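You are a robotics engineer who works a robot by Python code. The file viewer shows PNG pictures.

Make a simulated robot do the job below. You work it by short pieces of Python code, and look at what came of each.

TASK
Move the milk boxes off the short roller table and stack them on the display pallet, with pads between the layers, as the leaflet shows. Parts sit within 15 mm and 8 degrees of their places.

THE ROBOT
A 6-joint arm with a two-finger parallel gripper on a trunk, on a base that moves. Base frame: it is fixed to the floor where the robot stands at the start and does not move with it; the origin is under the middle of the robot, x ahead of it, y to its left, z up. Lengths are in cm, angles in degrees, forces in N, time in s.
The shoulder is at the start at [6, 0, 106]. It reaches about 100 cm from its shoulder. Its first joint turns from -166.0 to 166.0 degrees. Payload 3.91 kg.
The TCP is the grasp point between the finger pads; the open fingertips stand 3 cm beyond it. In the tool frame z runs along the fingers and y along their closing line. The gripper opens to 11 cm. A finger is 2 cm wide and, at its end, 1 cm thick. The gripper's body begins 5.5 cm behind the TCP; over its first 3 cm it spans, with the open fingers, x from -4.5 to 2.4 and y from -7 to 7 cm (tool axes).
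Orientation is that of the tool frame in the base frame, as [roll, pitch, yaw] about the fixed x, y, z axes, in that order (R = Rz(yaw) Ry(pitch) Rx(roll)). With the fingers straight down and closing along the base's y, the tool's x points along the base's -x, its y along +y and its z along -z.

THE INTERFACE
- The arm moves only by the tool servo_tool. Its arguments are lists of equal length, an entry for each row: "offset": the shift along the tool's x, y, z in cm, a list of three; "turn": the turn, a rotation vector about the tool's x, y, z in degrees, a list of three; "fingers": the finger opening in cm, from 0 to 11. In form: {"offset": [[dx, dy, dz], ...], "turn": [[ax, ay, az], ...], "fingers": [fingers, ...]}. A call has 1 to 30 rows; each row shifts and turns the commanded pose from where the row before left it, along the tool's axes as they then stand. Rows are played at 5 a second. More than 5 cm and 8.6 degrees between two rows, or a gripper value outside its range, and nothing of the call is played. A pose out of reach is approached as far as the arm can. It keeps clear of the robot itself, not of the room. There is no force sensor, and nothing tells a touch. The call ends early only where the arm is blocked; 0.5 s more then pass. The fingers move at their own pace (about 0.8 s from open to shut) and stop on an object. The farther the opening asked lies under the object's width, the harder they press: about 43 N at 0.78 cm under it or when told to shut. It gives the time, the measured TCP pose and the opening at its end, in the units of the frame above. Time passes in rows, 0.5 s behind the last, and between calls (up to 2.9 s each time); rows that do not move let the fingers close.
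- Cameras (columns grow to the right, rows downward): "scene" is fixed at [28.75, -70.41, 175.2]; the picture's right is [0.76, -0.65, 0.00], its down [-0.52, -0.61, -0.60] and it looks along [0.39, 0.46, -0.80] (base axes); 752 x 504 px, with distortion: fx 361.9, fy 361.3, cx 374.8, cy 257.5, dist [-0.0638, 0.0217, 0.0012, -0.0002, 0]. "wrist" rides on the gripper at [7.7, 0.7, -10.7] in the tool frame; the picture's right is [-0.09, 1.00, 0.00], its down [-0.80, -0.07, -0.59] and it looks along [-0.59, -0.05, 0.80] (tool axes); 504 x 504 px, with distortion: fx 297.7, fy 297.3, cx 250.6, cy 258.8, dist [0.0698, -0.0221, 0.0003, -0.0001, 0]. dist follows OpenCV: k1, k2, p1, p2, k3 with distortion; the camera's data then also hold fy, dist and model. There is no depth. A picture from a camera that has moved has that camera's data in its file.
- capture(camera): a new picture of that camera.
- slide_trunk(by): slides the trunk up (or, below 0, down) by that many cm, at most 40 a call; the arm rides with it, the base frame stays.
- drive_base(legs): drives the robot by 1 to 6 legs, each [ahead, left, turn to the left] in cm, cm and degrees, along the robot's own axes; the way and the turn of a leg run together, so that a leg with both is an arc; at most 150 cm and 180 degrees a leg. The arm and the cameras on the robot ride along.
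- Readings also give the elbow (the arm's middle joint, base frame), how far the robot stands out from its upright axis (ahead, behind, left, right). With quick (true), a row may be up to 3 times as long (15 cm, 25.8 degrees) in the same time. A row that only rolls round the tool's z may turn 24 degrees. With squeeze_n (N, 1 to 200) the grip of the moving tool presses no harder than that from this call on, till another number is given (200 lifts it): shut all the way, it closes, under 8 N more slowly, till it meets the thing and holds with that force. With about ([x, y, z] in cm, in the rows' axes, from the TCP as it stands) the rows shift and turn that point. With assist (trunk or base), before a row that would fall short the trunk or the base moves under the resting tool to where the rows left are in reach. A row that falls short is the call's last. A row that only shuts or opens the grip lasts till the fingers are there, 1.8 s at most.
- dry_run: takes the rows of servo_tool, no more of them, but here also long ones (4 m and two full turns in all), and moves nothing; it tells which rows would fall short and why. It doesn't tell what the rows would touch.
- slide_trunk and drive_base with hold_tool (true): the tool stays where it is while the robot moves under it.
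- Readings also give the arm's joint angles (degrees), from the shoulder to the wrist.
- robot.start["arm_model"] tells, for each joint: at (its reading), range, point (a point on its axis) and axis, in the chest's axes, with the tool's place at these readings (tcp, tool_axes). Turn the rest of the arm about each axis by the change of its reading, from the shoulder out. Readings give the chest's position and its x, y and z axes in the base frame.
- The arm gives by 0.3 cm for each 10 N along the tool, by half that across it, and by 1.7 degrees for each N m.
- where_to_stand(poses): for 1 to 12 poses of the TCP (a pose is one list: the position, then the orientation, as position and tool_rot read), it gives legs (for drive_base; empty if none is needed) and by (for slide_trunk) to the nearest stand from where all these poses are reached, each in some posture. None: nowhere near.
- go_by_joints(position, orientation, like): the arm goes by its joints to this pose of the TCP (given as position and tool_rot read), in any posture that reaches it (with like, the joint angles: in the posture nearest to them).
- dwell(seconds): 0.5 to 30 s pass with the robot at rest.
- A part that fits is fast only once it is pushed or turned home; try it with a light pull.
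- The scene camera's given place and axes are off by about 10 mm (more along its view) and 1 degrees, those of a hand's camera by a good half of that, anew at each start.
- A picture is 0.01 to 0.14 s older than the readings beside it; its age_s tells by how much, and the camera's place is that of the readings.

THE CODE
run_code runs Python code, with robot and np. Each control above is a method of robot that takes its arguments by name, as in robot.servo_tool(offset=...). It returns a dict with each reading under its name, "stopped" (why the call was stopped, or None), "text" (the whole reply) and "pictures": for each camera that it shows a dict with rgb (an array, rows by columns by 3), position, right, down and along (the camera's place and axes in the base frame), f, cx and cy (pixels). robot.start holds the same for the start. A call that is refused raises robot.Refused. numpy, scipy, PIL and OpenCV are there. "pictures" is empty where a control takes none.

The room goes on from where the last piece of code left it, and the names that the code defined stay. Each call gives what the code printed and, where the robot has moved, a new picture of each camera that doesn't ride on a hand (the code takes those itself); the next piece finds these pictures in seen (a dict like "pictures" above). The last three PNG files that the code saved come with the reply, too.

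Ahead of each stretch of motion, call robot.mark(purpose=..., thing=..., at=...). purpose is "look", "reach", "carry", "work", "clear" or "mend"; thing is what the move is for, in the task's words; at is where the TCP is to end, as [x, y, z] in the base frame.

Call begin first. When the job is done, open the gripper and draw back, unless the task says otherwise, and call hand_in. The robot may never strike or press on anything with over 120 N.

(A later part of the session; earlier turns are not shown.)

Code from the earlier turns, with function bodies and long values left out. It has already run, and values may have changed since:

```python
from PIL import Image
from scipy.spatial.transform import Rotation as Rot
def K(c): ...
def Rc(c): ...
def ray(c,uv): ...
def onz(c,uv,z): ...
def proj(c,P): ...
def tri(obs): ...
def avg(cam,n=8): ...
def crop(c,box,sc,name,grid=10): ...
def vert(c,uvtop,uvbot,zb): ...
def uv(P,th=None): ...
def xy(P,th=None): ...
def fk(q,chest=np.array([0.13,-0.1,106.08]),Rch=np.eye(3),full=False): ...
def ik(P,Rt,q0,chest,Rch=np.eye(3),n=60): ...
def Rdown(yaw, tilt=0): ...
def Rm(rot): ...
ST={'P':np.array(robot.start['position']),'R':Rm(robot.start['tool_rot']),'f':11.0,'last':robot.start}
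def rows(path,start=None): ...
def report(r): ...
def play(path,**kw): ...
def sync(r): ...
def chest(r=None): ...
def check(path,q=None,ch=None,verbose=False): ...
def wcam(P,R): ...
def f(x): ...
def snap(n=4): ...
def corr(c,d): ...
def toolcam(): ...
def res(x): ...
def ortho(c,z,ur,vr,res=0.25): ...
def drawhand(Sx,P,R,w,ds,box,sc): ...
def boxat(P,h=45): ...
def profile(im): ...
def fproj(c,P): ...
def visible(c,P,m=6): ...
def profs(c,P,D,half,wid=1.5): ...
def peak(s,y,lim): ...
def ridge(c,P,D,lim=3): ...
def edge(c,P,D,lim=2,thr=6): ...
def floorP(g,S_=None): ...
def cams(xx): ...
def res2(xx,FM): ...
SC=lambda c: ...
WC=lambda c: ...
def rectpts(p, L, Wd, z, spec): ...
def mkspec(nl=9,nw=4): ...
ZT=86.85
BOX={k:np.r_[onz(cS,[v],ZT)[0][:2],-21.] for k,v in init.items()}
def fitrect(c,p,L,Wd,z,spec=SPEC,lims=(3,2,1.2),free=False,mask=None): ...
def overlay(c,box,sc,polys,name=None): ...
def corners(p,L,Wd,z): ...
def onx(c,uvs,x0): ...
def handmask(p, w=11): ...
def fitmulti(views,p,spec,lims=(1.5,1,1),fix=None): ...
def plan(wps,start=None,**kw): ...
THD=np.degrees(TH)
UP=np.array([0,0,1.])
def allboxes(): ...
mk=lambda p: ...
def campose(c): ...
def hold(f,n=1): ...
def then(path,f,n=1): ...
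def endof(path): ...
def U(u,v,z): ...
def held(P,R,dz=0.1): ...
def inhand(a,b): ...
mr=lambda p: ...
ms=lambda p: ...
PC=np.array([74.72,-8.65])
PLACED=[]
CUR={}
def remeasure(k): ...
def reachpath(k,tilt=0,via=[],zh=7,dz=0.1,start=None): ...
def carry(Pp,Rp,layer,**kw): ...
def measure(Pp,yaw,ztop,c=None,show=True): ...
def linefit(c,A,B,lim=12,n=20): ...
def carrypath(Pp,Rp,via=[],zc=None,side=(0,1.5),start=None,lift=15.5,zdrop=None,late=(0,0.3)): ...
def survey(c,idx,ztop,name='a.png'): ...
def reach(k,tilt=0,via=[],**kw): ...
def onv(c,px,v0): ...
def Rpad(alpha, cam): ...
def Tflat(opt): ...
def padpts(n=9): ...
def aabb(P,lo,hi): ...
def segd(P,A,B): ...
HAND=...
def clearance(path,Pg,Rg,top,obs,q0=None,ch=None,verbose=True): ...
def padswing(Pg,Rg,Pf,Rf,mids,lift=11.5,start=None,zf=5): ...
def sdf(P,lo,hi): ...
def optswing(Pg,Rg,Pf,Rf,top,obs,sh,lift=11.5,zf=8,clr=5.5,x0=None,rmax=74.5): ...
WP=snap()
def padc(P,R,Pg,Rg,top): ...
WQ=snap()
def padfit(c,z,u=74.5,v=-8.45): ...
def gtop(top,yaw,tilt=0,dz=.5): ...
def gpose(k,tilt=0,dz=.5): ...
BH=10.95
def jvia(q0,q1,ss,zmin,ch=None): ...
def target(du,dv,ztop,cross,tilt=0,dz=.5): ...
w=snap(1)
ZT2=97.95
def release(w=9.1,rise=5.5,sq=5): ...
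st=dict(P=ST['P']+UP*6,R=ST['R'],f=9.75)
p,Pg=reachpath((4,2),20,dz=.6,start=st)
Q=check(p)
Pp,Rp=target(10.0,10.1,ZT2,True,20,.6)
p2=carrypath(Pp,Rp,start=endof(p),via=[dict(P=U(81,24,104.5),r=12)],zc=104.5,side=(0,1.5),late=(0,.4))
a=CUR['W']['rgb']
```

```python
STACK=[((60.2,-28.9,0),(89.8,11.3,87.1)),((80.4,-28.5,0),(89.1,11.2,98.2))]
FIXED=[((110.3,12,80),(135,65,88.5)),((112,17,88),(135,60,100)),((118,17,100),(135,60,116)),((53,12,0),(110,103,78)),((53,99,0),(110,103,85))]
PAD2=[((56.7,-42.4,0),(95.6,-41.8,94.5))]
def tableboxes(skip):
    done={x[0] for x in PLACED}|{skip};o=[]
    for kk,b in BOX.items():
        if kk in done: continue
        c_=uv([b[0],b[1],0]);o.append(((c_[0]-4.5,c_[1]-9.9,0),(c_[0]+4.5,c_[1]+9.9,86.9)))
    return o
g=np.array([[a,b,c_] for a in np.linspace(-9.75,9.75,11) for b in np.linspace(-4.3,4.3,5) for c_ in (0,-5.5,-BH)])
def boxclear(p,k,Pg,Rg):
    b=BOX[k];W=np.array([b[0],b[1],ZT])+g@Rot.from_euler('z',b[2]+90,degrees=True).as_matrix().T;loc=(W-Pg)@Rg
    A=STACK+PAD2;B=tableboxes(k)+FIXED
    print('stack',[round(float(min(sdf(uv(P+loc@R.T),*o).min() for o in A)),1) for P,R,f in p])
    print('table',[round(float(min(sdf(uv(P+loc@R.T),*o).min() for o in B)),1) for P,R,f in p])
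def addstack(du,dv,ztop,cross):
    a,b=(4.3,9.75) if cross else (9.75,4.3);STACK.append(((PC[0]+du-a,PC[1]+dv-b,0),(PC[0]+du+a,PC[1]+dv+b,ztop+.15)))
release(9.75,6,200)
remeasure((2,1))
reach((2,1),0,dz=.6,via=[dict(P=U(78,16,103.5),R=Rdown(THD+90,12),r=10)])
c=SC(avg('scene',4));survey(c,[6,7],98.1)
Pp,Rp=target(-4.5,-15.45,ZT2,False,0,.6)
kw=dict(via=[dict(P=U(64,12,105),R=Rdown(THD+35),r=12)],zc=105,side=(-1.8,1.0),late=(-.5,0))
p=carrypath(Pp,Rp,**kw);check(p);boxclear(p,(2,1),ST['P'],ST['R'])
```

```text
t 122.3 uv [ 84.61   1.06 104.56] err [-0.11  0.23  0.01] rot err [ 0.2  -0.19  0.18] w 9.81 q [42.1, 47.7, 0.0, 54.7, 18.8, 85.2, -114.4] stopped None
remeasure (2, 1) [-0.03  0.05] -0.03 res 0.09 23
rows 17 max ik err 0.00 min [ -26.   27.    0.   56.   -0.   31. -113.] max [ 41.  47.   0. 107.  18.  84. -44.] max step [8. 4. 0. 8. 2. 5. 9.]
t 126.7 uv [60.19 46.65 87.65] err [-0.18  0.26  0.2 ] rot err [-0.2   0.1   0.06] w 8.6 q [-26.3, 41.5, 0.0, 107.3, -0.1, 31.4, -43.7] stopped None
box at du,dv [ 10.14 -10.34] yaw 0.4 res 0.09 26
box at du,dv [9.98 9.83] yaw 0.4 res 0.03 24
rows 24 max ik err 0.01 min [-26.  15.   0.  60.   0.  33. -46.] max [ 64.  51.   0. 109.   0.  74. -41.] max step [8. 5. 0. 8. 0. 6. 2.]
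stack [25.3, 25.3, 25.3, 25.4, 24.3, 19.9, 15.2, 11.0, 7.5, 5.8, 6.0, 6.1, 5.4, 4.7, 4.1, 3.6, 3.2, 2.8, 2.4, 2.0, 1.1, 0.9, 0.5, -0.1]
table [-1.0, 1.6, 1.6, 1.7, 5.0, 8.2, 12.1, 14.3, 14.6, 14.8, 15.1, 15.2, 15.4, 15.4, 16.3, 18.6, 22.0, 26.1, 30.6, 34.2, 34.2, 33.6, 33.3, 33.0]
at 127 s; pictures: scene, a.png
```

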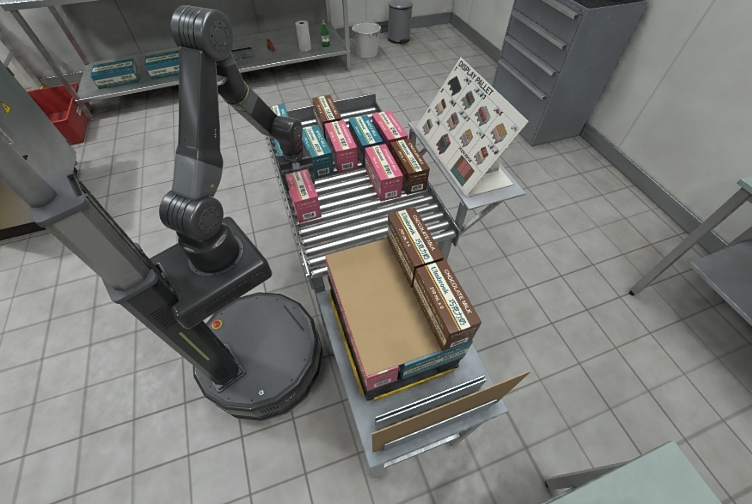

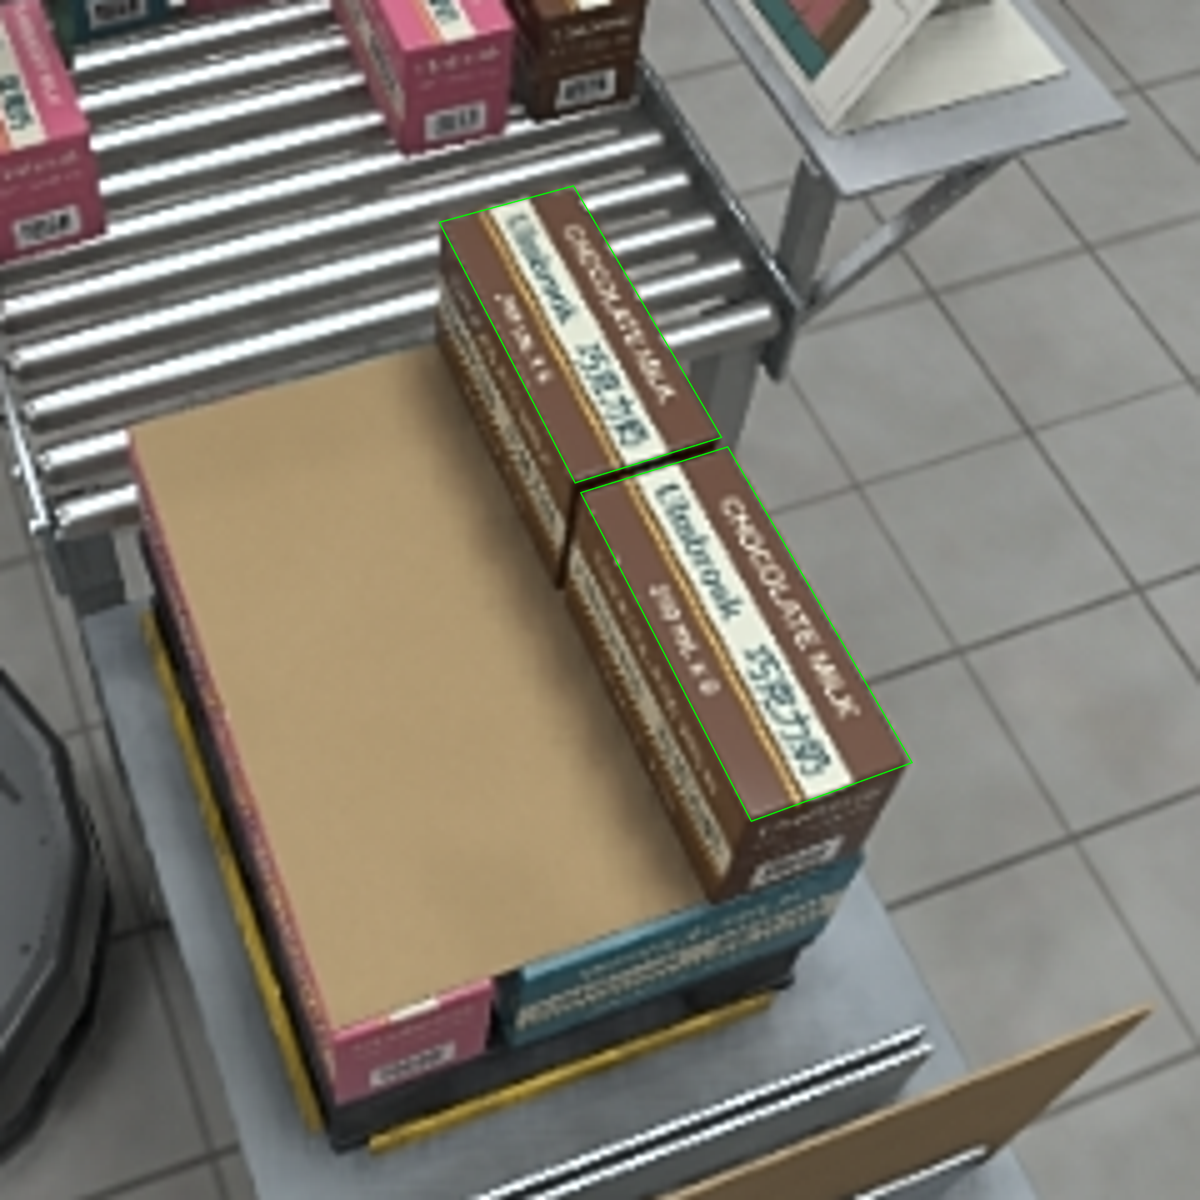

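```python
def alongerr():
    w=CUR['W'];e=(w['P']+campose(w)[0])/2-w['Pc'];b=BOX[CUR['k']]
    return .85*float(e@Rot.from_euler('z',b[2]+90,degrees=True).apply([1,0,0]))
def place(du,dv,ztop,cross,layer,dz=.6,go=True,**kw):
    e=alongerr();print('along',round(e,2))
    Pp,Rp=target(du+(0 if cross else e),dv+(e if cross else 0),ztop,cross,CUR['tilt'],dz)
    p=carrypath(Pp,Rp,**kw);boxclear(p,CUR['k'],ST['P'],ST['R'])
    if not go: check(p);return
    r=carry(Pp,Rp,layer,**kw);addstack(du,dv,ztop,cross)
    assert -.15<r['position'][2]-Pp[2]<.7,'height at set-down looks wrong'
place(-4.5,-15.5,ZT2,False,2,**kw)
a=CUR['W2']['rgb']
release(9.1,5.5)
remeasure((3,1))
reach((3,1),0,dz=.6,via=[dict(P=U(68,14,103.5),R=Rdown(THD+35),r=10)])
kw=dict(via=[dict(P=U(63,20,105),R=Rdown(THD+30),r=12)],zc=105,side=(-1.8,2.0),late=(-.5,.4))
place(-4.5,-5.15,ZT2,False,2,go=False,**kw)
Image.fromarray(np.hstack([a,CUR['W']['rgb']])).save('a.png')
```

```text
along 0.22
stack [25.3, 25.3, 25.3, 25.4, 24.3, 19.8, 15.2, 10.9, 7.4, 5.8, 6.0, 6.1, 5.3, 4.7, 4.1, 3.5, 3.0, 2.6, 2.2, 1.7, 0.9, 0.7, 0.3, -0.1]
table [-1.0, 1.6, 1.6, 1.7, 5.0, 8.2, 12.2, 14.3, 14.6, 14.8, 15.1, 15.2, 15.4, 15.4, 16.3, 18.6, 22.0, 26.1, 30.6, 34.2, 34.2, 33.7, 33.3, 33.1]
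rows 24 max ik err 0.01 min [-26.  15.   0.  59.   0.  33. -46.] max [ 64.  51.   0. 109.   0.  74. -41.] max step [8. 5. 0. 8. 0. 6. 2.]
t 131.9 uv [ 70.23 -24.11  98.79] err [-0.2   0.04  0.24] rot err [ 0.    0.3  -0.05] w 8.6 q [62.9, 50.5, 0.0, 60.8, -0.2, 68.8, -41.9] stopped None
slip px [0.12 0.24]
t 134.5 uv [ 70.4  -24.12 103.85] err [-0.04  0.03 -0.2 ] rot err [-0.   -0.1  -0.05] w 9.09 q [63.0, 47.4, 0.0, 57.7, 0.0, 74.6, -42.0] stopped None
remeasure (3, 1) [-0.04  0.13] -0.55 res 0.06 10
rows 26 max ik err 0.00 min [-41.  21.   0.  59.  -0.  48. -44.] max [ 62.  53.   0. 105.  -0.  74. -25.] max step [7. 4. 0. 7. 0. 3. 2.]
t 140.6 uv [60.36 68.07 87.32] err [-0.04  0.39 -0.13] rot err [-0.    0.1  -0.13] w 8.59 q [-41.1, 53.5, 0.0, 78.2, 0.2, 48.3, -29.7] stopped None
along 0.37
stack [46.6, 46.6, 46.6, 46.6, 45.2, 40.3, 35.4, 30.6, 26.0, 21.5, 17.3, 13.4, 10.0, 7.6, 6.4, 6.3, 4.9, 4.2, 3.5, 2.8, 2.2, 1.5, 0.7, 0.5, 0.1, -0.1]
table [-0.9, 1.5, 1.5, 1.8, 4.6, 4.8, 5.0, 5.2, 5.7, 8.0, 11.2, 14.9, 15.1, 15.2, 15.3, 15.4, 15.4, 15.4, 16.2, 18.6, 22.0, 24.7, 24.5, 23.8, 23.6, 23.3]
rows 26 max ik err 0.01 min [-41.  15.   0.  75.   0.  49. -34.] max [ 55.  52.   0. 108.   0.  67. -18.] max step [8. 4. 0. 6. 0. 5. 4.]
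at 141 s; pictures: scene, a.png
```

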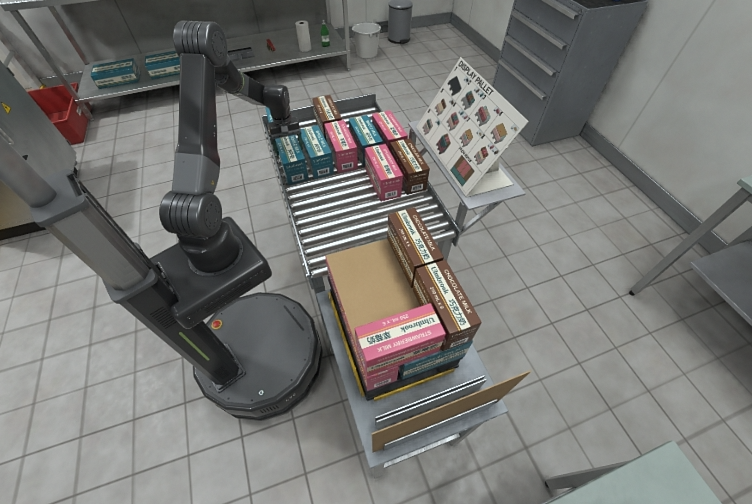

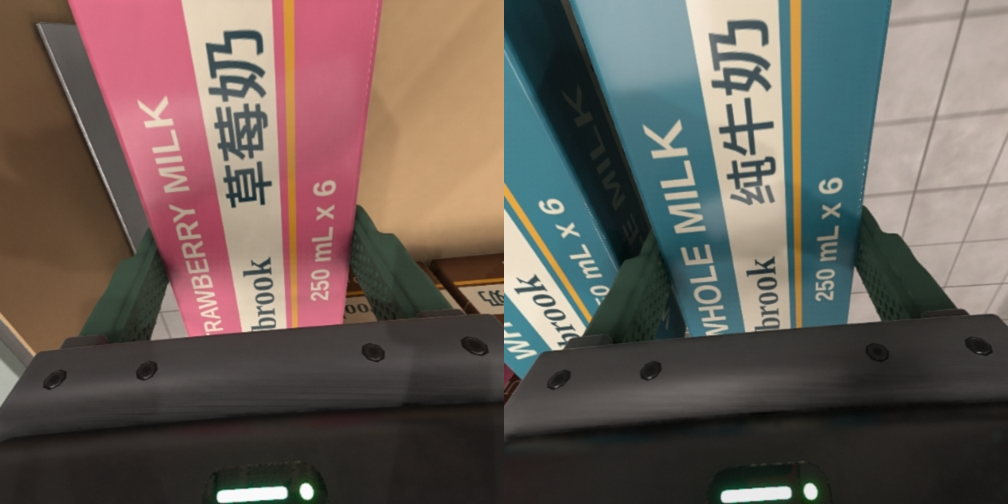

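```python
measure(PLACED[8][1],THD+90,98.1)
place(-4.5,-5.15,ZT2,False,2,**kw)
a=CUR['W2']['rgb']
release(9.1,5.5)
reach((3,2),0,dz=.6,via=[dict(P=U(70,18,103.5),R=Rdown(THD+35),r=10)])
c=SC(avg('scene',4));survey(c,[6,7,8,9],98.1)
kw=dict(via=[dict(P=U(66,26,105),R=Rdown(THD+25),r=12)],zc=105,side=(-1.8,2.0),late=(-.5,.4))
place(-4.5,5.2,ZT2,False,2,go=False,**kw)
```

```text
box at du,dv [ -4.6  -15.43] yaw -0.0 res 0.13 26
along 0.37
stack [46.6, 46.6, 46.6, 46.6, 45.2, 40.3, 35.4, 30.6, 26.0, 21.5, 17.3, 13.4, 10.0, 7.6, 6.4, 6.3, 4.9, 4.2, 3.5, 2.8, 2.2, 1.5, 0.7, 0.5, 0.1, -0.1]
table [-0.9, 1.5, 1.5, 1.8, 4.6, 4.8, 5.0, 5.2, 5.7, 8.0, 11.2, 14.9, 15.1, 15.2, 15.3, 15.4, 15.4, 15.4, 16.2, 18.6, 22.0, 24.7, 24.5, 23.8, 23.6, 23.3]
rows 26 max ik err 0.01 min [-41.  15.   0.  75.   0.  49. -34.] max [ 55.  52.   0. 108.   0.  67. -18.] max step [8. 4. 0. 6. 0. 5. 4.]
t 146.0 uv [ 70.88 -13.74  98.73] err [0.29 0.06 0.18] rot err [ 0.1  -0.1   0.05] w 8.59 q [54.7, 42.7, 0.0, 76.0, 0.1, 61.2, -33.9] stopped None
slip px [0.11 0.1 ]
t 148.3 uv [ 70.7  -13.71 103.99] err [ 0.11  0.09 -0.06] rot err [0.1  0.   0.05] w 9.4 q [54.6, 38.9, 0.0, 72.9, -0.1, 68.2, -33.7] stopped None
rows 23 max ik err 0.00 min [-32.  24.   0.  63.  -0.  55. -39.] max [ 54.  60.   0.  99.  -0.  68. -28.] max step [7. 4. 0. 6. 0. 3. 3.]
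t 153.7 uv [70.97 68.06 87.64] err [-0.1   0.4   0.19] rot err [-0.2  -0.11 -0.03] w 8.58 q [-32.5, 59.3, 0.0, 64.3, -0.2, 56.4, -38.2] stopped None
box at du,dv [ 10.11 -10.35] yaw 0.2 res 0.05 25
box at du,dv [9.98 9.84] yaw 0.4 res 0.07 25
box at du,dv [ -4.6  -15.41] yaw -0.0 res 0.03 26
box at du,dv [-4.42 -5.05] yaw -0.3 res 0.03 26
along 0.3
stack [46.5, 46.5, 46.5, 46.5, 45.4, 40.8, 36.0, 31.3, 26.8, 22.6, 18.6, 14.8, 11.4, 8.5, 6.6, 4.1, 2.5, 2.2, 2.0, 1.6, 0.8, 0.6, 0.2, -0.1]
table [-1.0, 1.6, 1.6, 1.8, 4.5, 5.0, 5.1, 5.2, 6.1, 9.1, 12.1, 12.2, 13.5, 15.3, 15.4, 15.4, 15.4, 15.5, 16.4, 17.5, 16.5, 15.3, 14.8, 14.3]
rows 24 max ik err 0.01 min [-32.  19.   0.  61.   0.  56. -39.] max [ 45.  58.   0. 102.   0.  72. -11.] max step [7. 4. 0. 7. 0. 4. 5.]
at 154 s; pictures: scene, a.png
```

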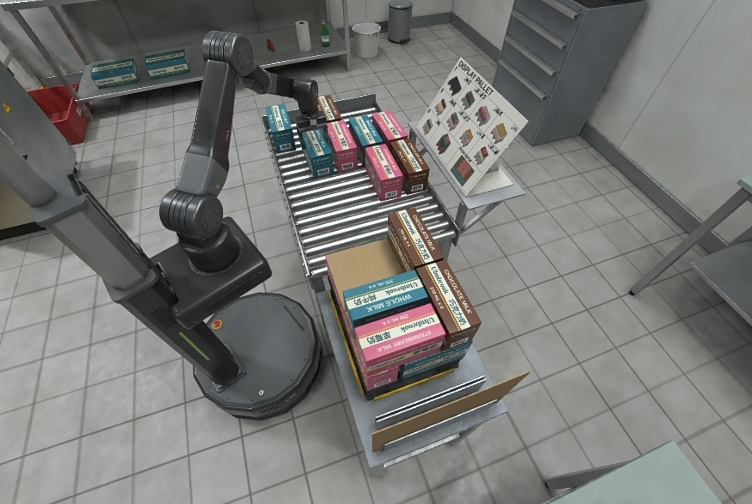

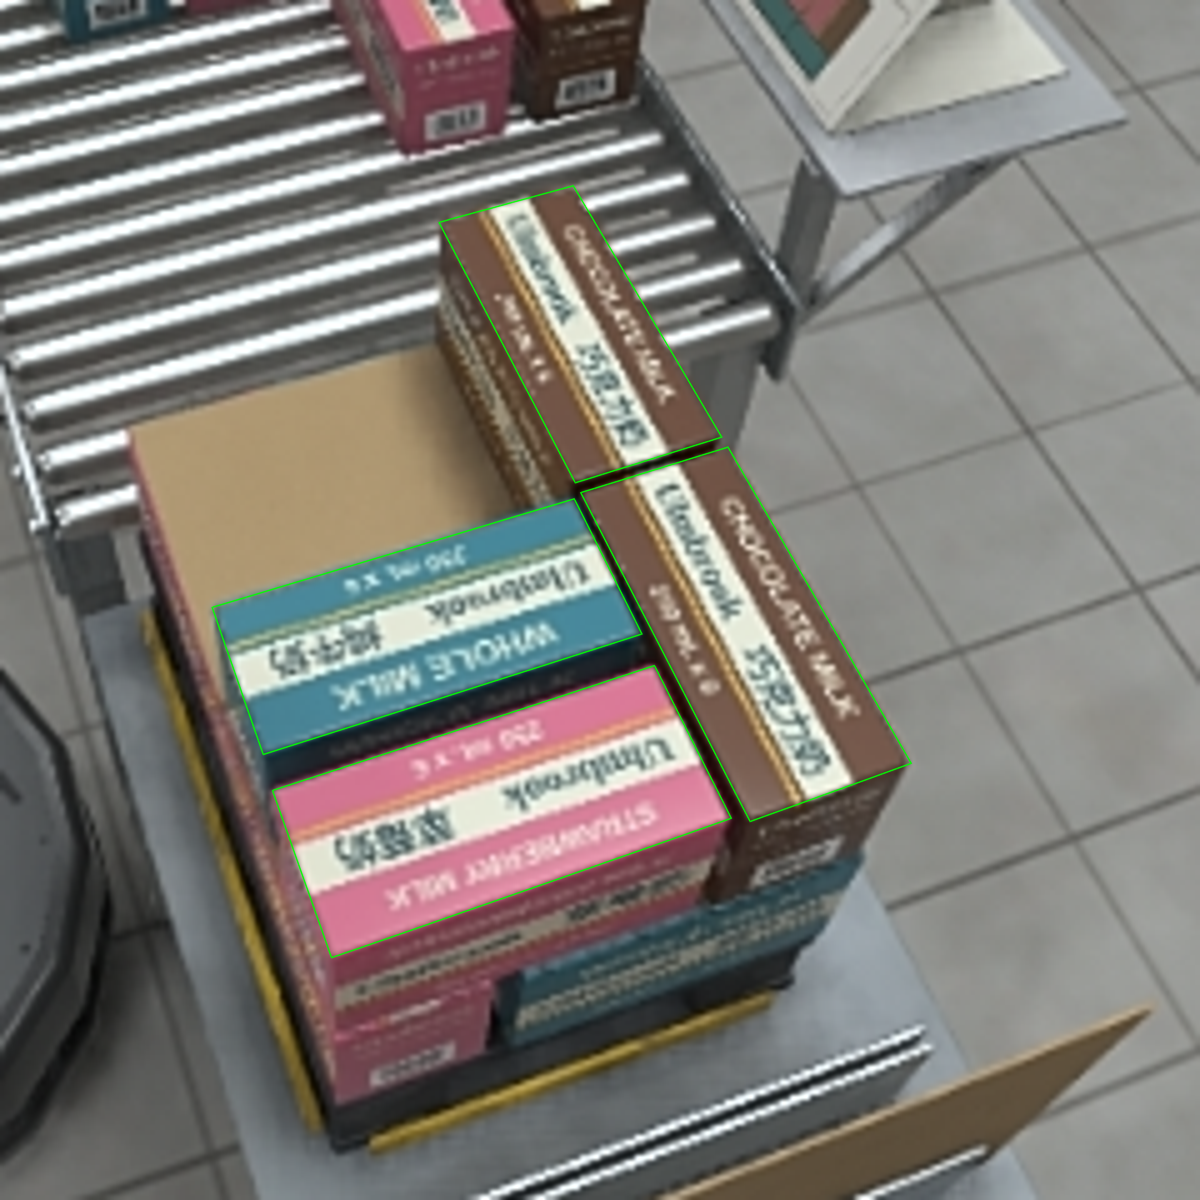

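```python
place(-4.55,5.2,ZT2,False,2,**kw)
release(9.1,5.5)
reach((2,4),0,dz=.6,via=[dict(P=U(76,16,104),R=Rdown(THD+35),r=10)])
c=SC(avg('scene',4));survey(c,[8,9,10],98.1)
kw=dict(via=[dict(P=U(75,29,105),R=Rdown(THD+30),r=12)],zc=105,side=(-1.8,2.2),late=(-.5,.4))
place(-4.5,15.5,ZT2,False,2,go=False,**kw)
```

```text
along 0.3
stack [46.5, 46.5, 46.5, 46.5, 45.4, 40.8, 36.0, 31.3, 26.8, 22.6, 18.6, 14.8, 11.4, 8.5, 6.6, 4.1, 2.5, 2.3, 2.1, 1.6, 0.8, 0.6, 0.2, -0.1]
table [-1.0, 1.6, 1.6, 1.8, 4.5, 5.0, 5.1, 5.2, 6.1, 9.1, 12.1, 12.2, 13.5, 15.3, 15.4, 15.4, 15.4, 15.5, 16.4, 17.5, 16.5, 15.3, 14.8, 14.3]
rows 24 max ik err 0.01 min [-32.  19.   0.  61.   0.  56. -39.] max [ 45.  58.   0. 102.   0.  72. -11.] max step [7. 4. 0. 7. 0. 4. 5.]
t 158.8 uv [70.38 -3.37 98.75] err [-0.09  0.08  0.2 ] rot err [-0.    0.   -0.15] w 8.58 q [44.8, 36.1, 0.0, 87.9, -0.1, 55.9, -23.7] stopped None
slip px [0.18 0.18]
t 160.7 uv [ 70.49  -3.36 103.96] err [ 0.02  0.09 -0.09] rot err [ 0.    0.1  -0.15] w 9.09 q [44.8, 31.9, 0.0, 84.7, 0.0, 63.4, -23.8] stopped None
rows 18 max ik err 0.01 min [ -5.  30.   0.  48.  -0.  62. -62.] max [ 44.  66.   0.  88.  -0.  72. -25.] max step [6. 5. 0. 7. 0. 3. 5.]
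t 165.6 uv [92.35 46.57 87.46] err [-0.13  0.2   0.01] rot err [0.01 0.4  0.28] w 8.6 q [-5.4, 66.3, 0.0, 48.9, 0.2, 65.0, -62.3] stopped None
box at du,dv [ -4.6  -15.41] yaw -0.0 res 0.03 26
box at du,dv [-4.4  -5.06] yaw -0.3 res 0.03 26
box at du,dv [-4.53  5.29] yaw 0.2 res 0.10 25
along 0.19
stack [25.4, 25.4, 25.4, 25.4, 24.7, 22.2, 19.4, 17.0, 14.8, 13.3, 12.3, 10.8, 8.6, 6.8, 2.7, 0.8, 1.6, 0.9, 0.7, 0.3, -0.1]
table [-1.0, 1.4, 1.4, 1.6, 4.6, 5.6, 6.6, 7.7, 9.0, 10.4, 11.9, 14.5, 15.4, 15.4, 15.4, 15.4, 14.6, 12.6, 10.9, 9.9, 9.0]
rows 21 max ik err 0.01 min [ -5.  23.   0.  46.   0.  52. -62.] max [ 33.  65.   0.  96.   0.  79. -10.] max step [6. 4. 0. 7. 0. 4. 7.]
at 166 s; pictures: scene, a.png
```

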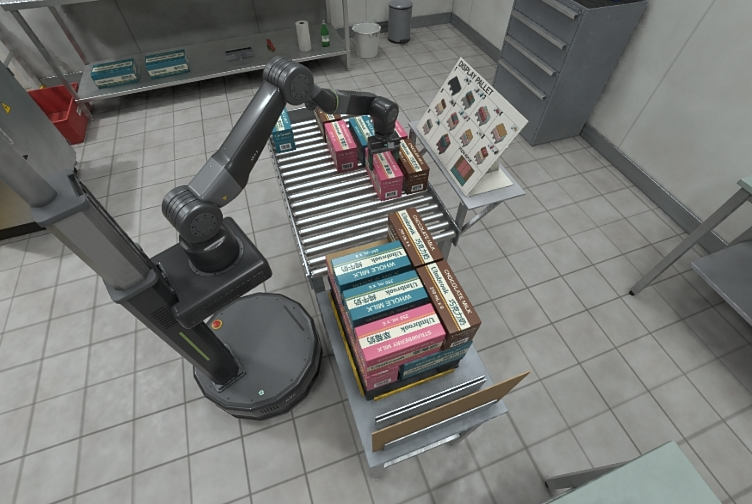

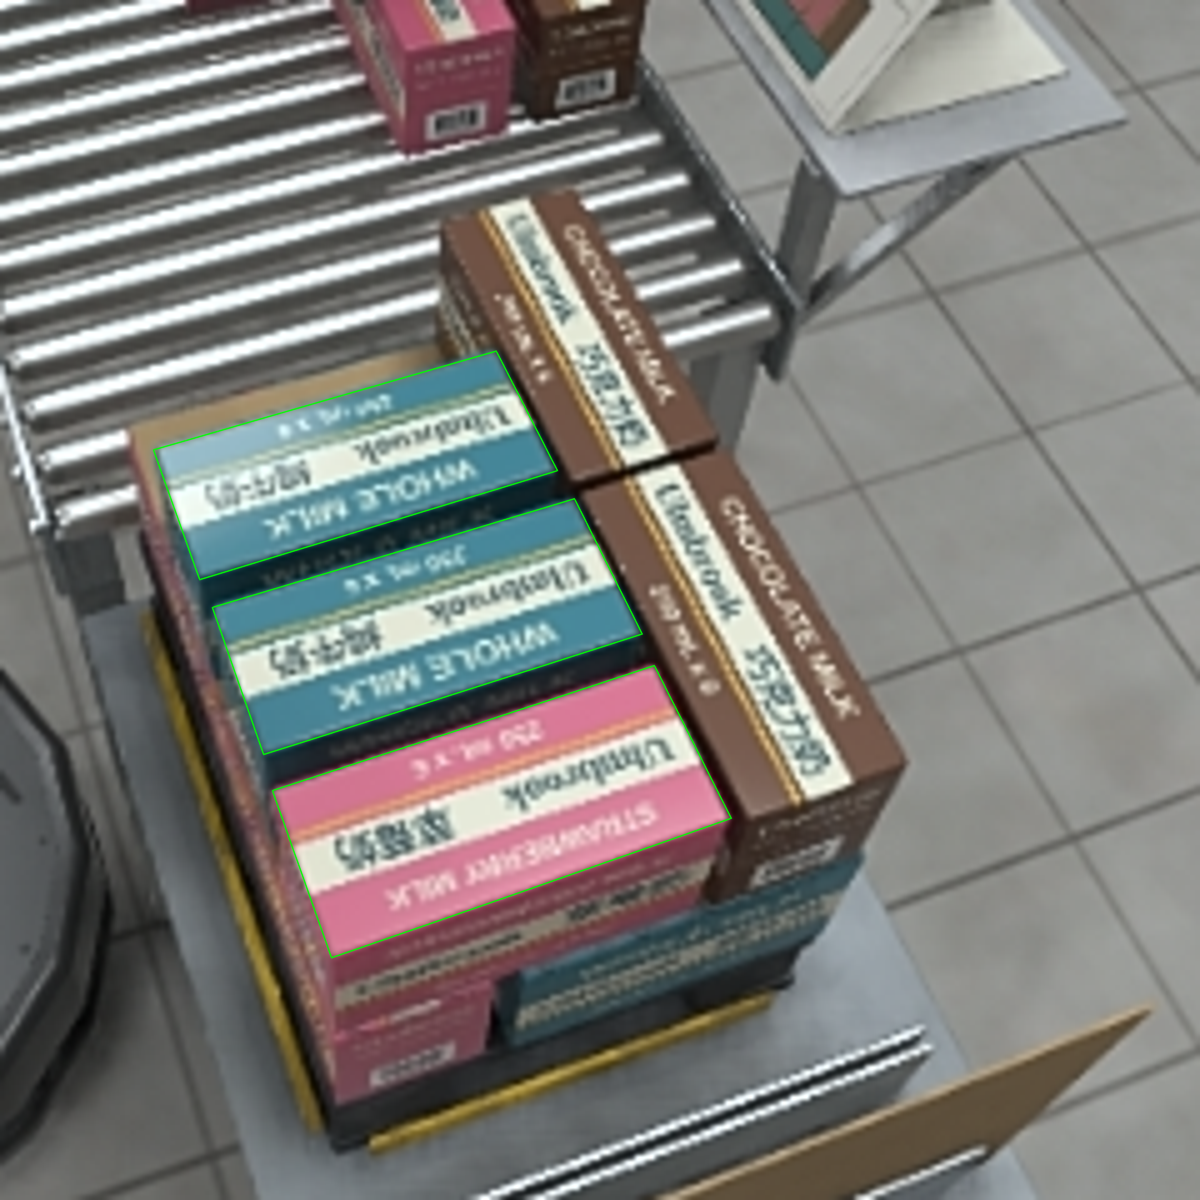

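```python
kw=dict(via=[dict(P=U(68.5,25,105),R=Rdown(THD+22),r=10)],zc=105,side=(-2.5,2.2),late=(-.5,.4))
place(-4.5,15.5,ZT2,False,2,**kw)
release(9.1,5.5)
c=SC(avg('scene',6));survey(c,range(6,12),98.1)
for z in (93.9,94.2,94.5): print(uv(onz(c,[(370.8,433.3),(530.3,370.3)],z)))
for v0 in (-41.8,-42.0): print(onv(WC(WP),[(0,75.5),(90,204),(180,336)],v0))
print(onx(dict(WC(WQ),position=uv(WC(WQ)['position']),right=uv(WC(WQ)['right']),down=uv(WC(WQ)['down']),along=uv(WC(WQ)['along'])),[(556/2-.5,428/2-.5)],95.5))
```

```text
along 0.19
stack [25.4, 25.4, 25.4, 25.4, 24.7, 21.9, 19.0, 16.4, 14.2, 13.0, 11.4, 9.9, 8.6, 6.9, 3.3, 2.4, 2.0, 0.9, 0.7, 0.3, -0.1]
table [-1.0, 1.4, 1.4, 1.6, 4.6, 5.9, 7.2, 8.8, 10.6, 12.6, 14.9, 15.1, 15.3, 15.4, 15.4, 15.4, 14.5, 12.6, 10.9, 9.9, 9.0]
rows 21 max ik err 0.01 min [ -5.  21.   0.  46.   0.  52. -62.] max [33. 65.  0. 99.  0. 79. -9.] max step [7. 5. 0. 8. 0. 4. 7.]
t 170.1 uv [70.52  6.94 98.76] err [0.11 0.09 0.21] rot err [ 0.2  -0.   -0.05] w 8.6 q [32.7, 31.8, 0.0, 95.8, 0.3, 52.3, -12.0] stopped None
slip px [0.09 0.15]
t 172.0 uv [ 70.39   6.97 104.11] err [-0.01  0.12  0.06] rot err [ 0.2  -0.1  -0.05] w 9.07 q [32.6, 26.7, 0.0, 92.7, 0.1, 60.6, -11.7] stopped None
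box at du,dv [ 10.11 -10.35] yaw 0.2 res 0.05 25
box at du,dv [9.95 9.83] yaw 0.7 res 0.09 23
box at du,dv [ -4.6  -15.41] yaw -0.0 res 0.03 26
box at du,dv [-4.4  -5.06] yaw -0.3 res 0.05 26
box at du,dv [-4.54  5.31] yaw 0.1 res 0.08 26
box at du,dv [-4.38 15.64] yaw -0.3 res 0.08 24
[[ 56.7  -41.98  93.9 ]
 [ 95.7  -42.02  93.9 ]]
[[ 56.68 -42.03  94.2 ]
 [ 95.54 -42.07  94.2 ]]
[[ 56.67 -42.08  94.5 ]
 [ 95.38 -42.12  94.5 ]]
[[ 67.37 -41.8   94.36]
 [ 71.57 -41.8   94.37]
 [ 83.21 -41.8   94.41]]
[[ 67.46 -42.    94.07]
 [ 71.8  -42.    94.08]
 [ 83.82 -42.    94.13]]
[[ 95.5  -42.    92.38]]
at 172 s; pictures: scene, a.png
```

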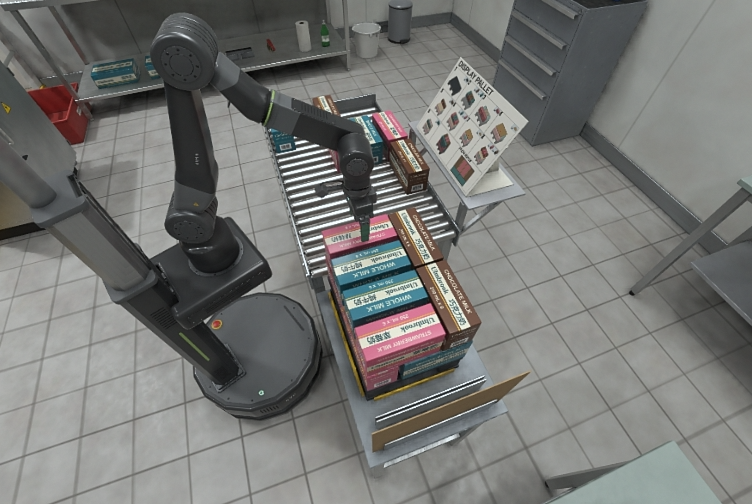

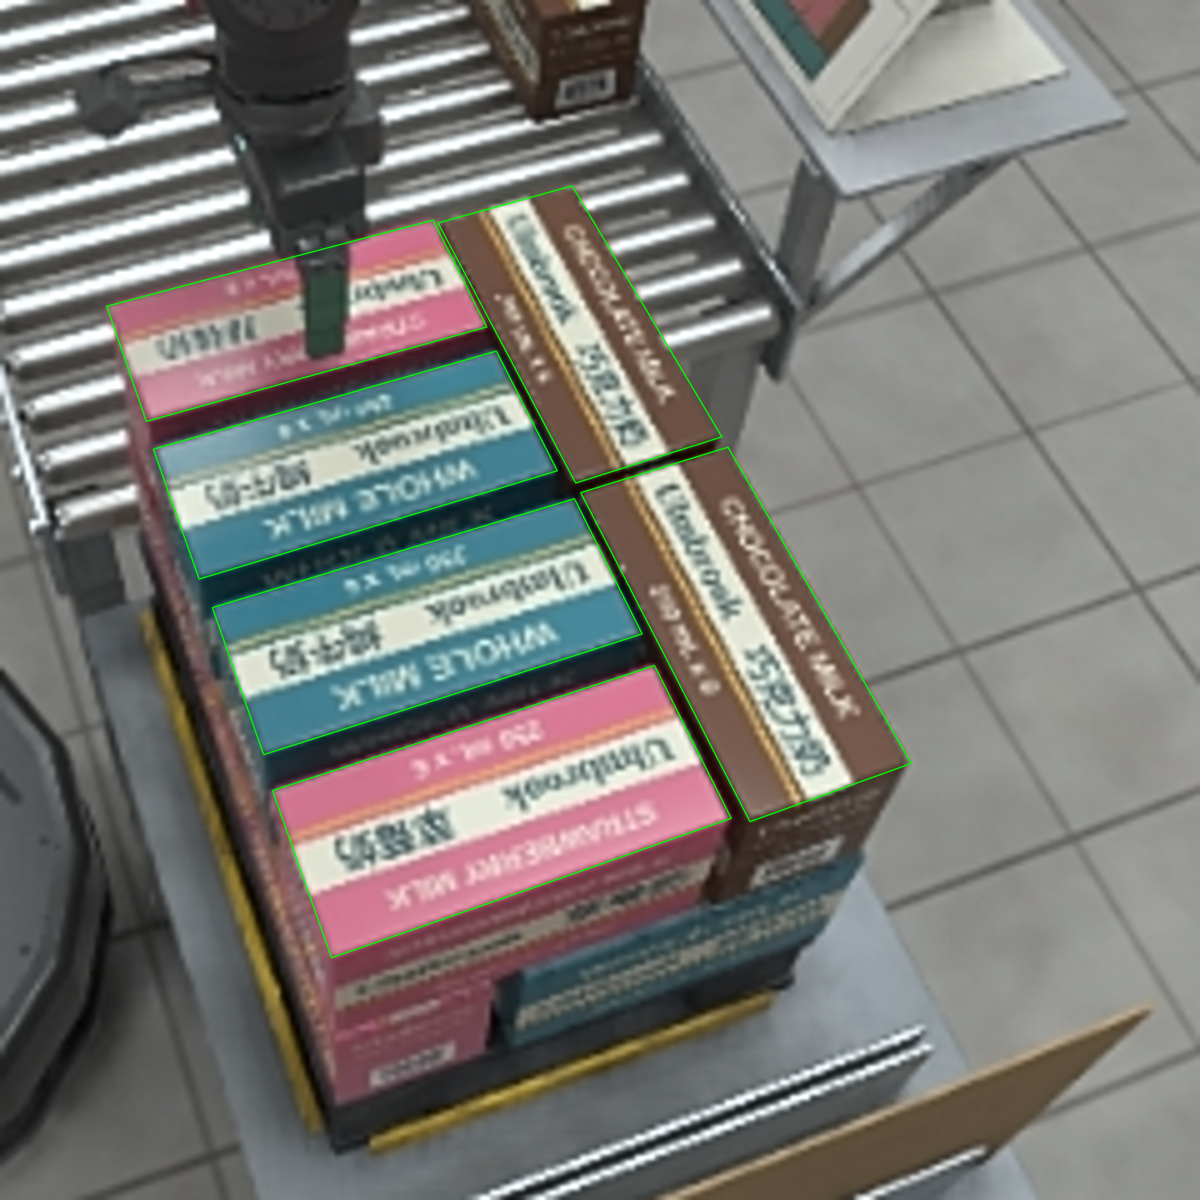

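```python
PADL,PADW=38.8,28.5
top2=np.array([76.1,-42.0,94.2]);ZL2=98.15
OBS2=[((60,-29,0),(90,11.5,98.3)),((59.7,-43,0),(92.4,-35,75.5))]
def padplan(al,off,dzt):
    Rg=Rpad(al,1);Pg=xy(top2)+U(off,0,-1.9)-Rg[:,2]*3;Rf=Tflat(-1)@Rg
    eu=60.05-1.9-np.sin(np.radians(al))-.1
    Pf=U(eu,PC[1]-.15,ZL2+.2)+Tflat(-1)@(Pg-xy(top2))
    ch=(chest()[0]+UP*dzt,chest()[1])
    wp,x_=optswing(Pg,Rg,Pf,Rf,top2,OBS2,ch[0]+[5.94,0,0],x0=np.tile([-5,0,16,0,0,0.],4),rmax=74.5)
    p=plan(wp+[dict(P=Pf+UP*4,v=14)],start=dict(P=Pg,R=Rg,f=0))
    o_=clearance(p,Pg,Rg,top2,OBS2,q0=[70,60,0,30,10,60,-50],ch=ch,verbose=False);print(al,off,dzt,o_.min(0),o_[:,-1].max());Q=check(p,[70,60,0,30,10,60,-50],ch)
    return Pg,Rg,Pf,Rf,wp,p,ch
for al,off,dzt in [(20,-2,0),(20,-2,6.4),(25,-1,6.4)]: res_=padplan(al,off,dzt)
```

```text
20 -2 0 [ 4.05  0.   13.18  6.44  0.  ] 0.0034623164569252502
rows 25 max ik err 0.00 min [ 76.  23.   0.  17.  16.  48. -83.] max [ 97.  70.   0. 126. 124.  85. -54.] max step [ 2.  7.  0.  8. 11.  7.  6.]
20 -2 6.4 [ 4.05  0.   13.18  6.44  0.  ] 0.004313281799947933
rows 25 max ik err 0.00 min [ 76.  33.   0.  23.  17.  52. -93.] max [ 97.  74.   0. 124. 125.  92. -57.] max step [ 2.  7.  0.  9. 10.  6.  5.]
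25 -1 6.4 [ 4.05  0.   11.72  6.26  0.  ] 0.00802525743405501
rows 25 max ik err 0.01 min [ 77.  24.   0.  25.  21.  64. -95.] max [ 99.  74.   0. 125. 129.  94. -30.] max step [ 3.  9.  0. 10. 12.  9. 11.]
at 172 s; pictures: none, as the robot has not moved
```

```python
Pg2,Rg2,Pf2,Rf2,wp2,p2,ch2=padplan(20,-2,6.4)
robot.mark(purpose='reach',thing='second pad',at=Pg2.round(1).tolist())
before=ST['last']
r=robot.slide_trunk(by=6.3);print(r['text'])
ST['P']=ST['P']+UP*6.3;report(r)
pa=plan([dict(P=U(72,-22,109),R=Rdown(THD,11),f=4.0,r=10),dict(P=Pg2+U(-2,1,11),R=Rg2,r=5),dict(P=Pg2+U(-.8,0,5),v=16,r=1.5),dict(P=Pg2,v=10)])
check(pa)
print([round(float(min(sdf(uv(P+np.vstack([HAND,[[0,3,3],[0,-3,3]]])@R.T),*o).min() for o in OBS2)),1) for P,R,f in pa])
full=pa[::4]+[pa[-1]]+p2[1::2]+[(Pf2,Rf2,0),(Pf2+U(-3,0,0),Rf2,3),(Pf2+U(-3,2,1.6),Rf2,3),(Pf2+U(.3,2,1.6),Rf2,3),(Pf2+U(-1.5,2,8),Rf2,3)]
print(len(full),robot.dry_run(**rows(full))['text']);print(uv(Pg2),uv(Pf2))
```

```text
20 -2 6.4 [ 4.05  0.   13.18  6.44  0.  ] 0.004313281799947933
rows 25 max ik err 0.00 min [ 76.  33.   0.  23.  17.  52. -93.] max [ 97.  74.   0. 124. 125.  92. -57.] max step [ 2.  7.  0.  9. 10.  6.  5.]
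time_s: 173.3
position: [68.34, -18.55, 110.16]
tool_rot: [179.8, 0.0, 159.0]
width: 9.07
joint angles: [32.6, 26.8, 0.0, 92.7, 0.1, 60.5, -11.8]
elbow: [47.35, 2.5, 152.56]
trunk travel left (down, up): [-53.8, 0.2]
robot x, y, heading: [28.41, 10.46, -0.3]
stands out: [48.6, 28.0, 28.0, 35.3]
chest position: [28.89, 10.43, 112.2]
chest axes: [[1.0, -0.0016, -0.0007], [0.0016, 1.0, 0.0009], [0.0007, -0.0009, 1.0]]
t 173.3 uv [ 70.45   7.11 110.16] err [ 0.05  0.26 -0.19] rot err [ 0.2  -0.   -0.05] w 9.07 q [32.6, 26.8, 0.0, 92.7, 0.1, 60.5, -11.8] stopped None
rows 17 max ik err 0.01 min [ 34.  27.   0.  27.   0.  59. -60.] max [ 77.  75.   0.  92.  18.  73. -13.] max step [5. 5. 0. 9. 2. 3. 6.]
[9.0, 8.9, 8.7, 8.5, 8.3, 8.0, 7.7, 7.3, 6.8, 6.2, 7.6, 9.3, 9.7, 8.4, 7.3, 6.4, 6.1]
23 every row is in reach
[ 73.07 -42.    95.12] [56.79 -5.77 98.35]
at 173 s; pictures: scene
```

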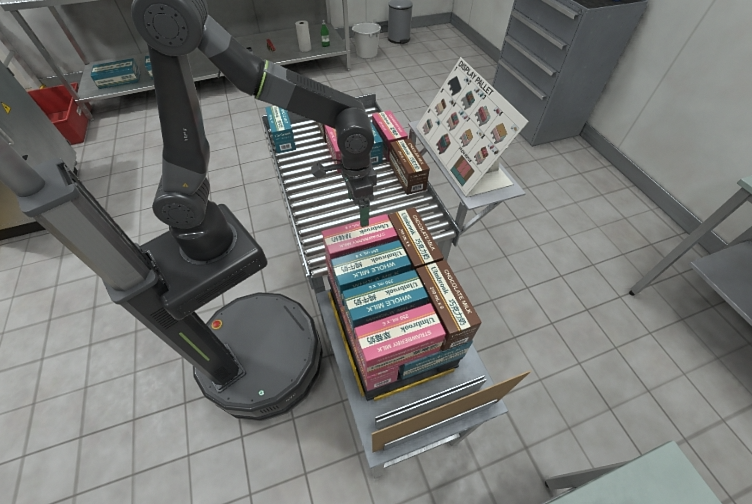

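```python
ST['P']=ST['P']+U(0,.08,-.1)
pa=plan([dict(P=U(72,-22,109),R=Rdown(THD,11),f=4.0,r=10),dict(P=Pg2+U(-2,1,11),R=Rg2,r=5),dict(P=Pg2+U(-.8,0,5),v=16,r=1.5),dict(P=Pg2,v=10)])
r=play(then(pa,0),squeeze_n=200)
WP2=snap();SP=avg('scene',4)
overlay(WC(WP2),(0,0,504,380),2,[[U(66,-42,94.2),U(80,-42,94.2)]],'a.png')
crop(SP,(350,280,545,470),5,'b.png',0)
```

```text
t 177.8 uv [ 73.   -41.82  95.04] err [-0.07  0.18 -0.08] rot err [ 0.19 -0.1   0.22] w 0.21 q [75.9, 74.0, 0.0, 28.1, 17.8, 67.3, -60.7] stopped None
at 178 s; pictures: scene, a.png, b.png
```

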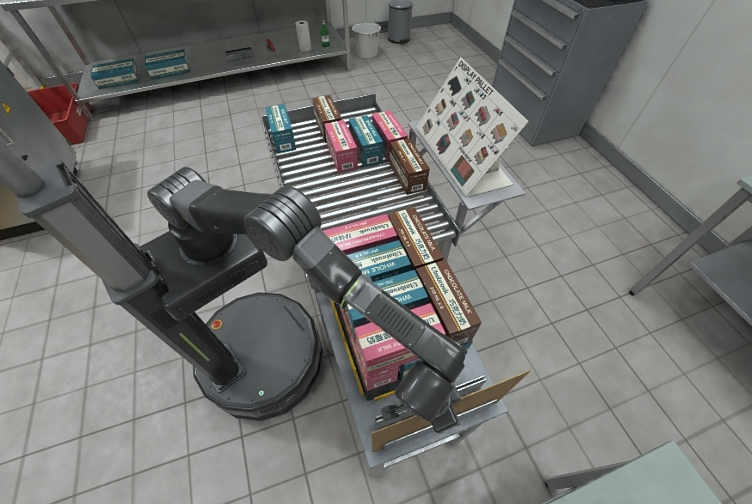

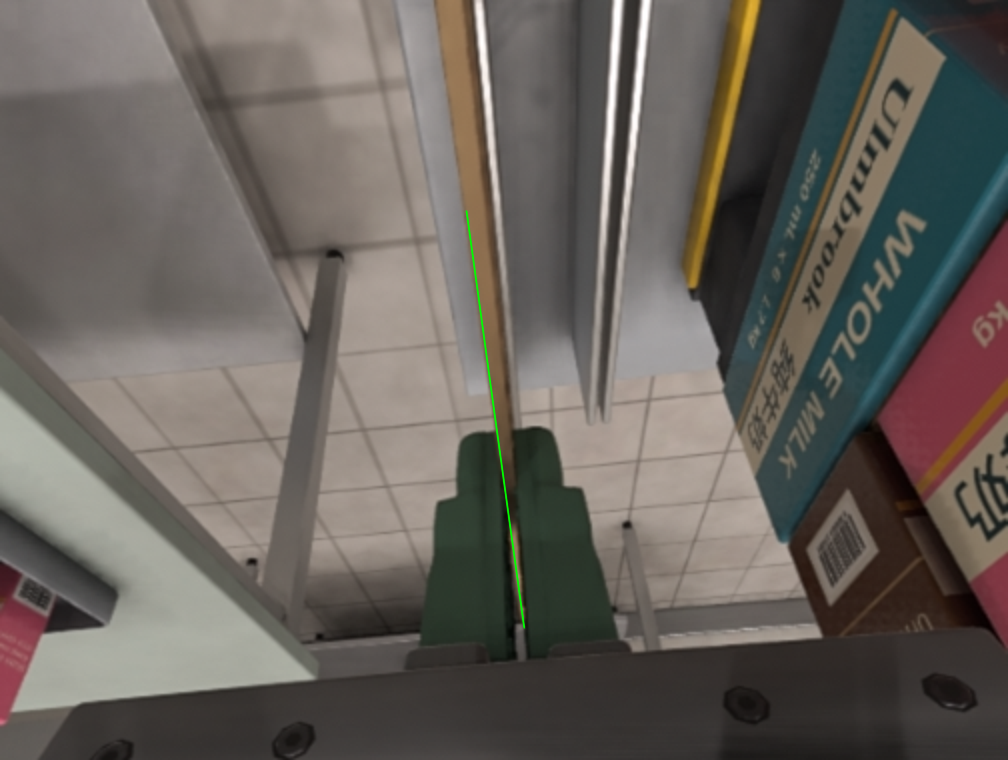

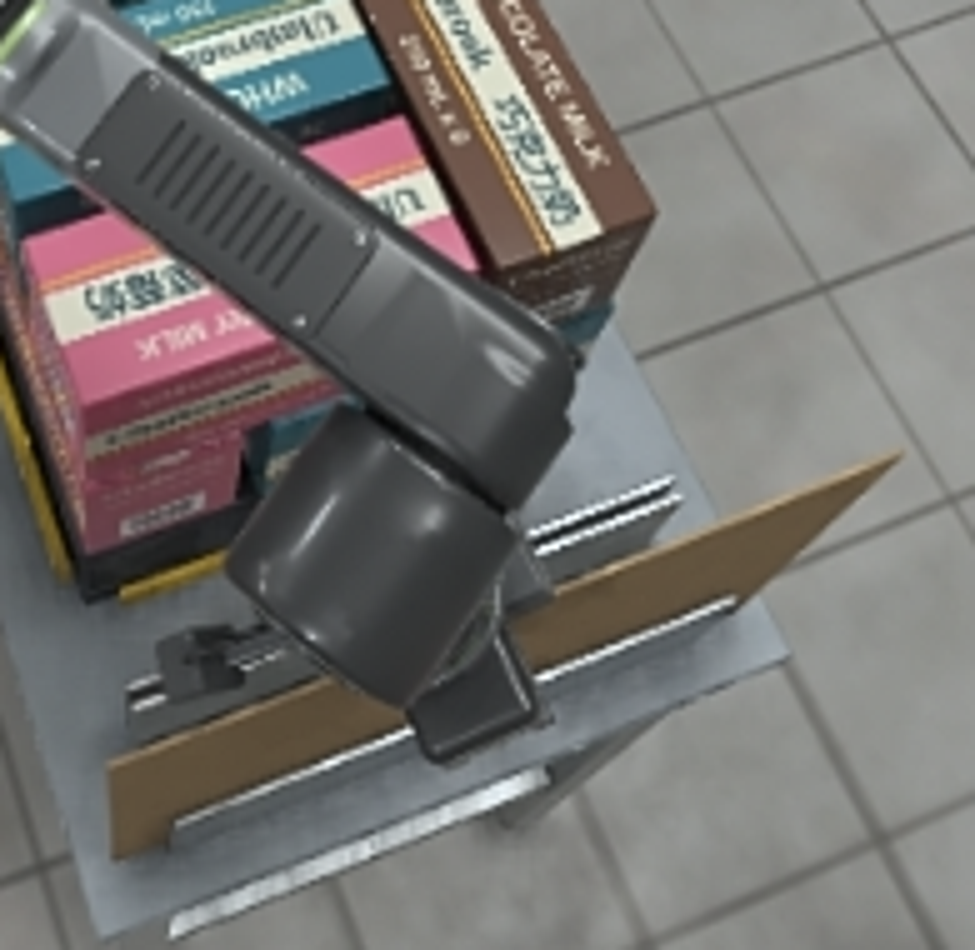

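```python
for z in (75,85,92): print(uv(onz(SC(SP),[(669,442),(548,503)],z)),uv(onz(WC(WP2),[(0,158),(158,328)],z)))
p=plan(wp2+[dict(P=Pf2+UP*4,v=14)])
for P,R,f in p:
    q=uv(padc(P,R,Pg2,Rg2,top2));i=q[:,1].argmin();print(q[i].round(),end=' ')
```

```text
[[129.17 -68.    75.  ]
 [ 91.7  -67.92  75.  ]] [[ 79.8  -66.81  75.  ]
 [128.24 -67.81  75.  ]]
[[121.61 -66.72  85.  ]
 [ 87.87 -66.65  85.  ]] [[ 73.07 -57.48  85.  ]
 [103.58 -58.12  85.  ]]
[[116.33 -65.82  92.  ]
 [ 85.18 -65.76  92.  ]] [[ 68.36 -50.95  92.  ]
 [ 86.32 -51.33  92.  ]]
[ 95. -42.  95.] [ 95. -42.  98.] [ 95. -42. 101.] [ 57. -42. 105.] [ 95. -43. 108.] [ 94. -44. 114.] [ 93. -46. 119.] [ 91. -47. 123.] [105. -49. 104.] [105. -50. 110.] [104. -52. 116.] [103. -53. 122.] [101. -54. 128.] [ 99. -55. 132.] [ 96. -54. 133.] [ 93. -52. 133.] [ 91. -50. 132.] [ 89. -46. 128.] [ 88. -43. 125.] [ 87. -39. 120.] [ 87. -35. 115.] [ 86. -32. 110.] [ 86. -29. 106.] [ 86. -28. 104.] [ 58. -28. 102.]
at 178 s; pictures: none, as the robot has not moved
```

```python
robot.mark(purpose='carry',thing='second pad onto layer 2',at=Pf2.round(1).tolist())
r=play(p)
WQ=snap();SQ=avg('scene',6)
pc_=padc(ST['P'],ST['R'],Pg2,Rg2,top2);print(uv(pc_))
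q=padfit(SC(SQ),uv(ST['P'])[2]+.1,*uv(pc_.mean(0))[:2])
overlay(WC(WQ),(0,0,504,380),3,[],'a.png')
overlay(SC(SQ),(230,160,530,400),5,[pc_],'b.png');
print([uv(WQ['P']+WQ['R']@[a,-.6,3]) for a in(-1,1)])
```

```text
t 183.9 uv [ 56.54  -5.74 102.37] err [-0.25  0.03  0.02] rot err [0.01 0.32 0.25] w 0.19 q [97.6, 60.4, 0.0, 122.9, 123.0, 91.6, -92.9] stopped None
[[ 57.71  10.6  102.35]
 [ 57.71 -28.2  102.35]
 [ 86.21 -28.2  102.35]
 [ 86.21  10.6  102.35]]
pad du,dv [-2.98 -0.15] yaw 0.25 0.1495012003075554 53
[array([ 59.02,  -7.7 , 101.76]), array([ 59.7 ,  -5.82, 101.75])]
at 184 s; pictures: scene, a.png, b.png
```

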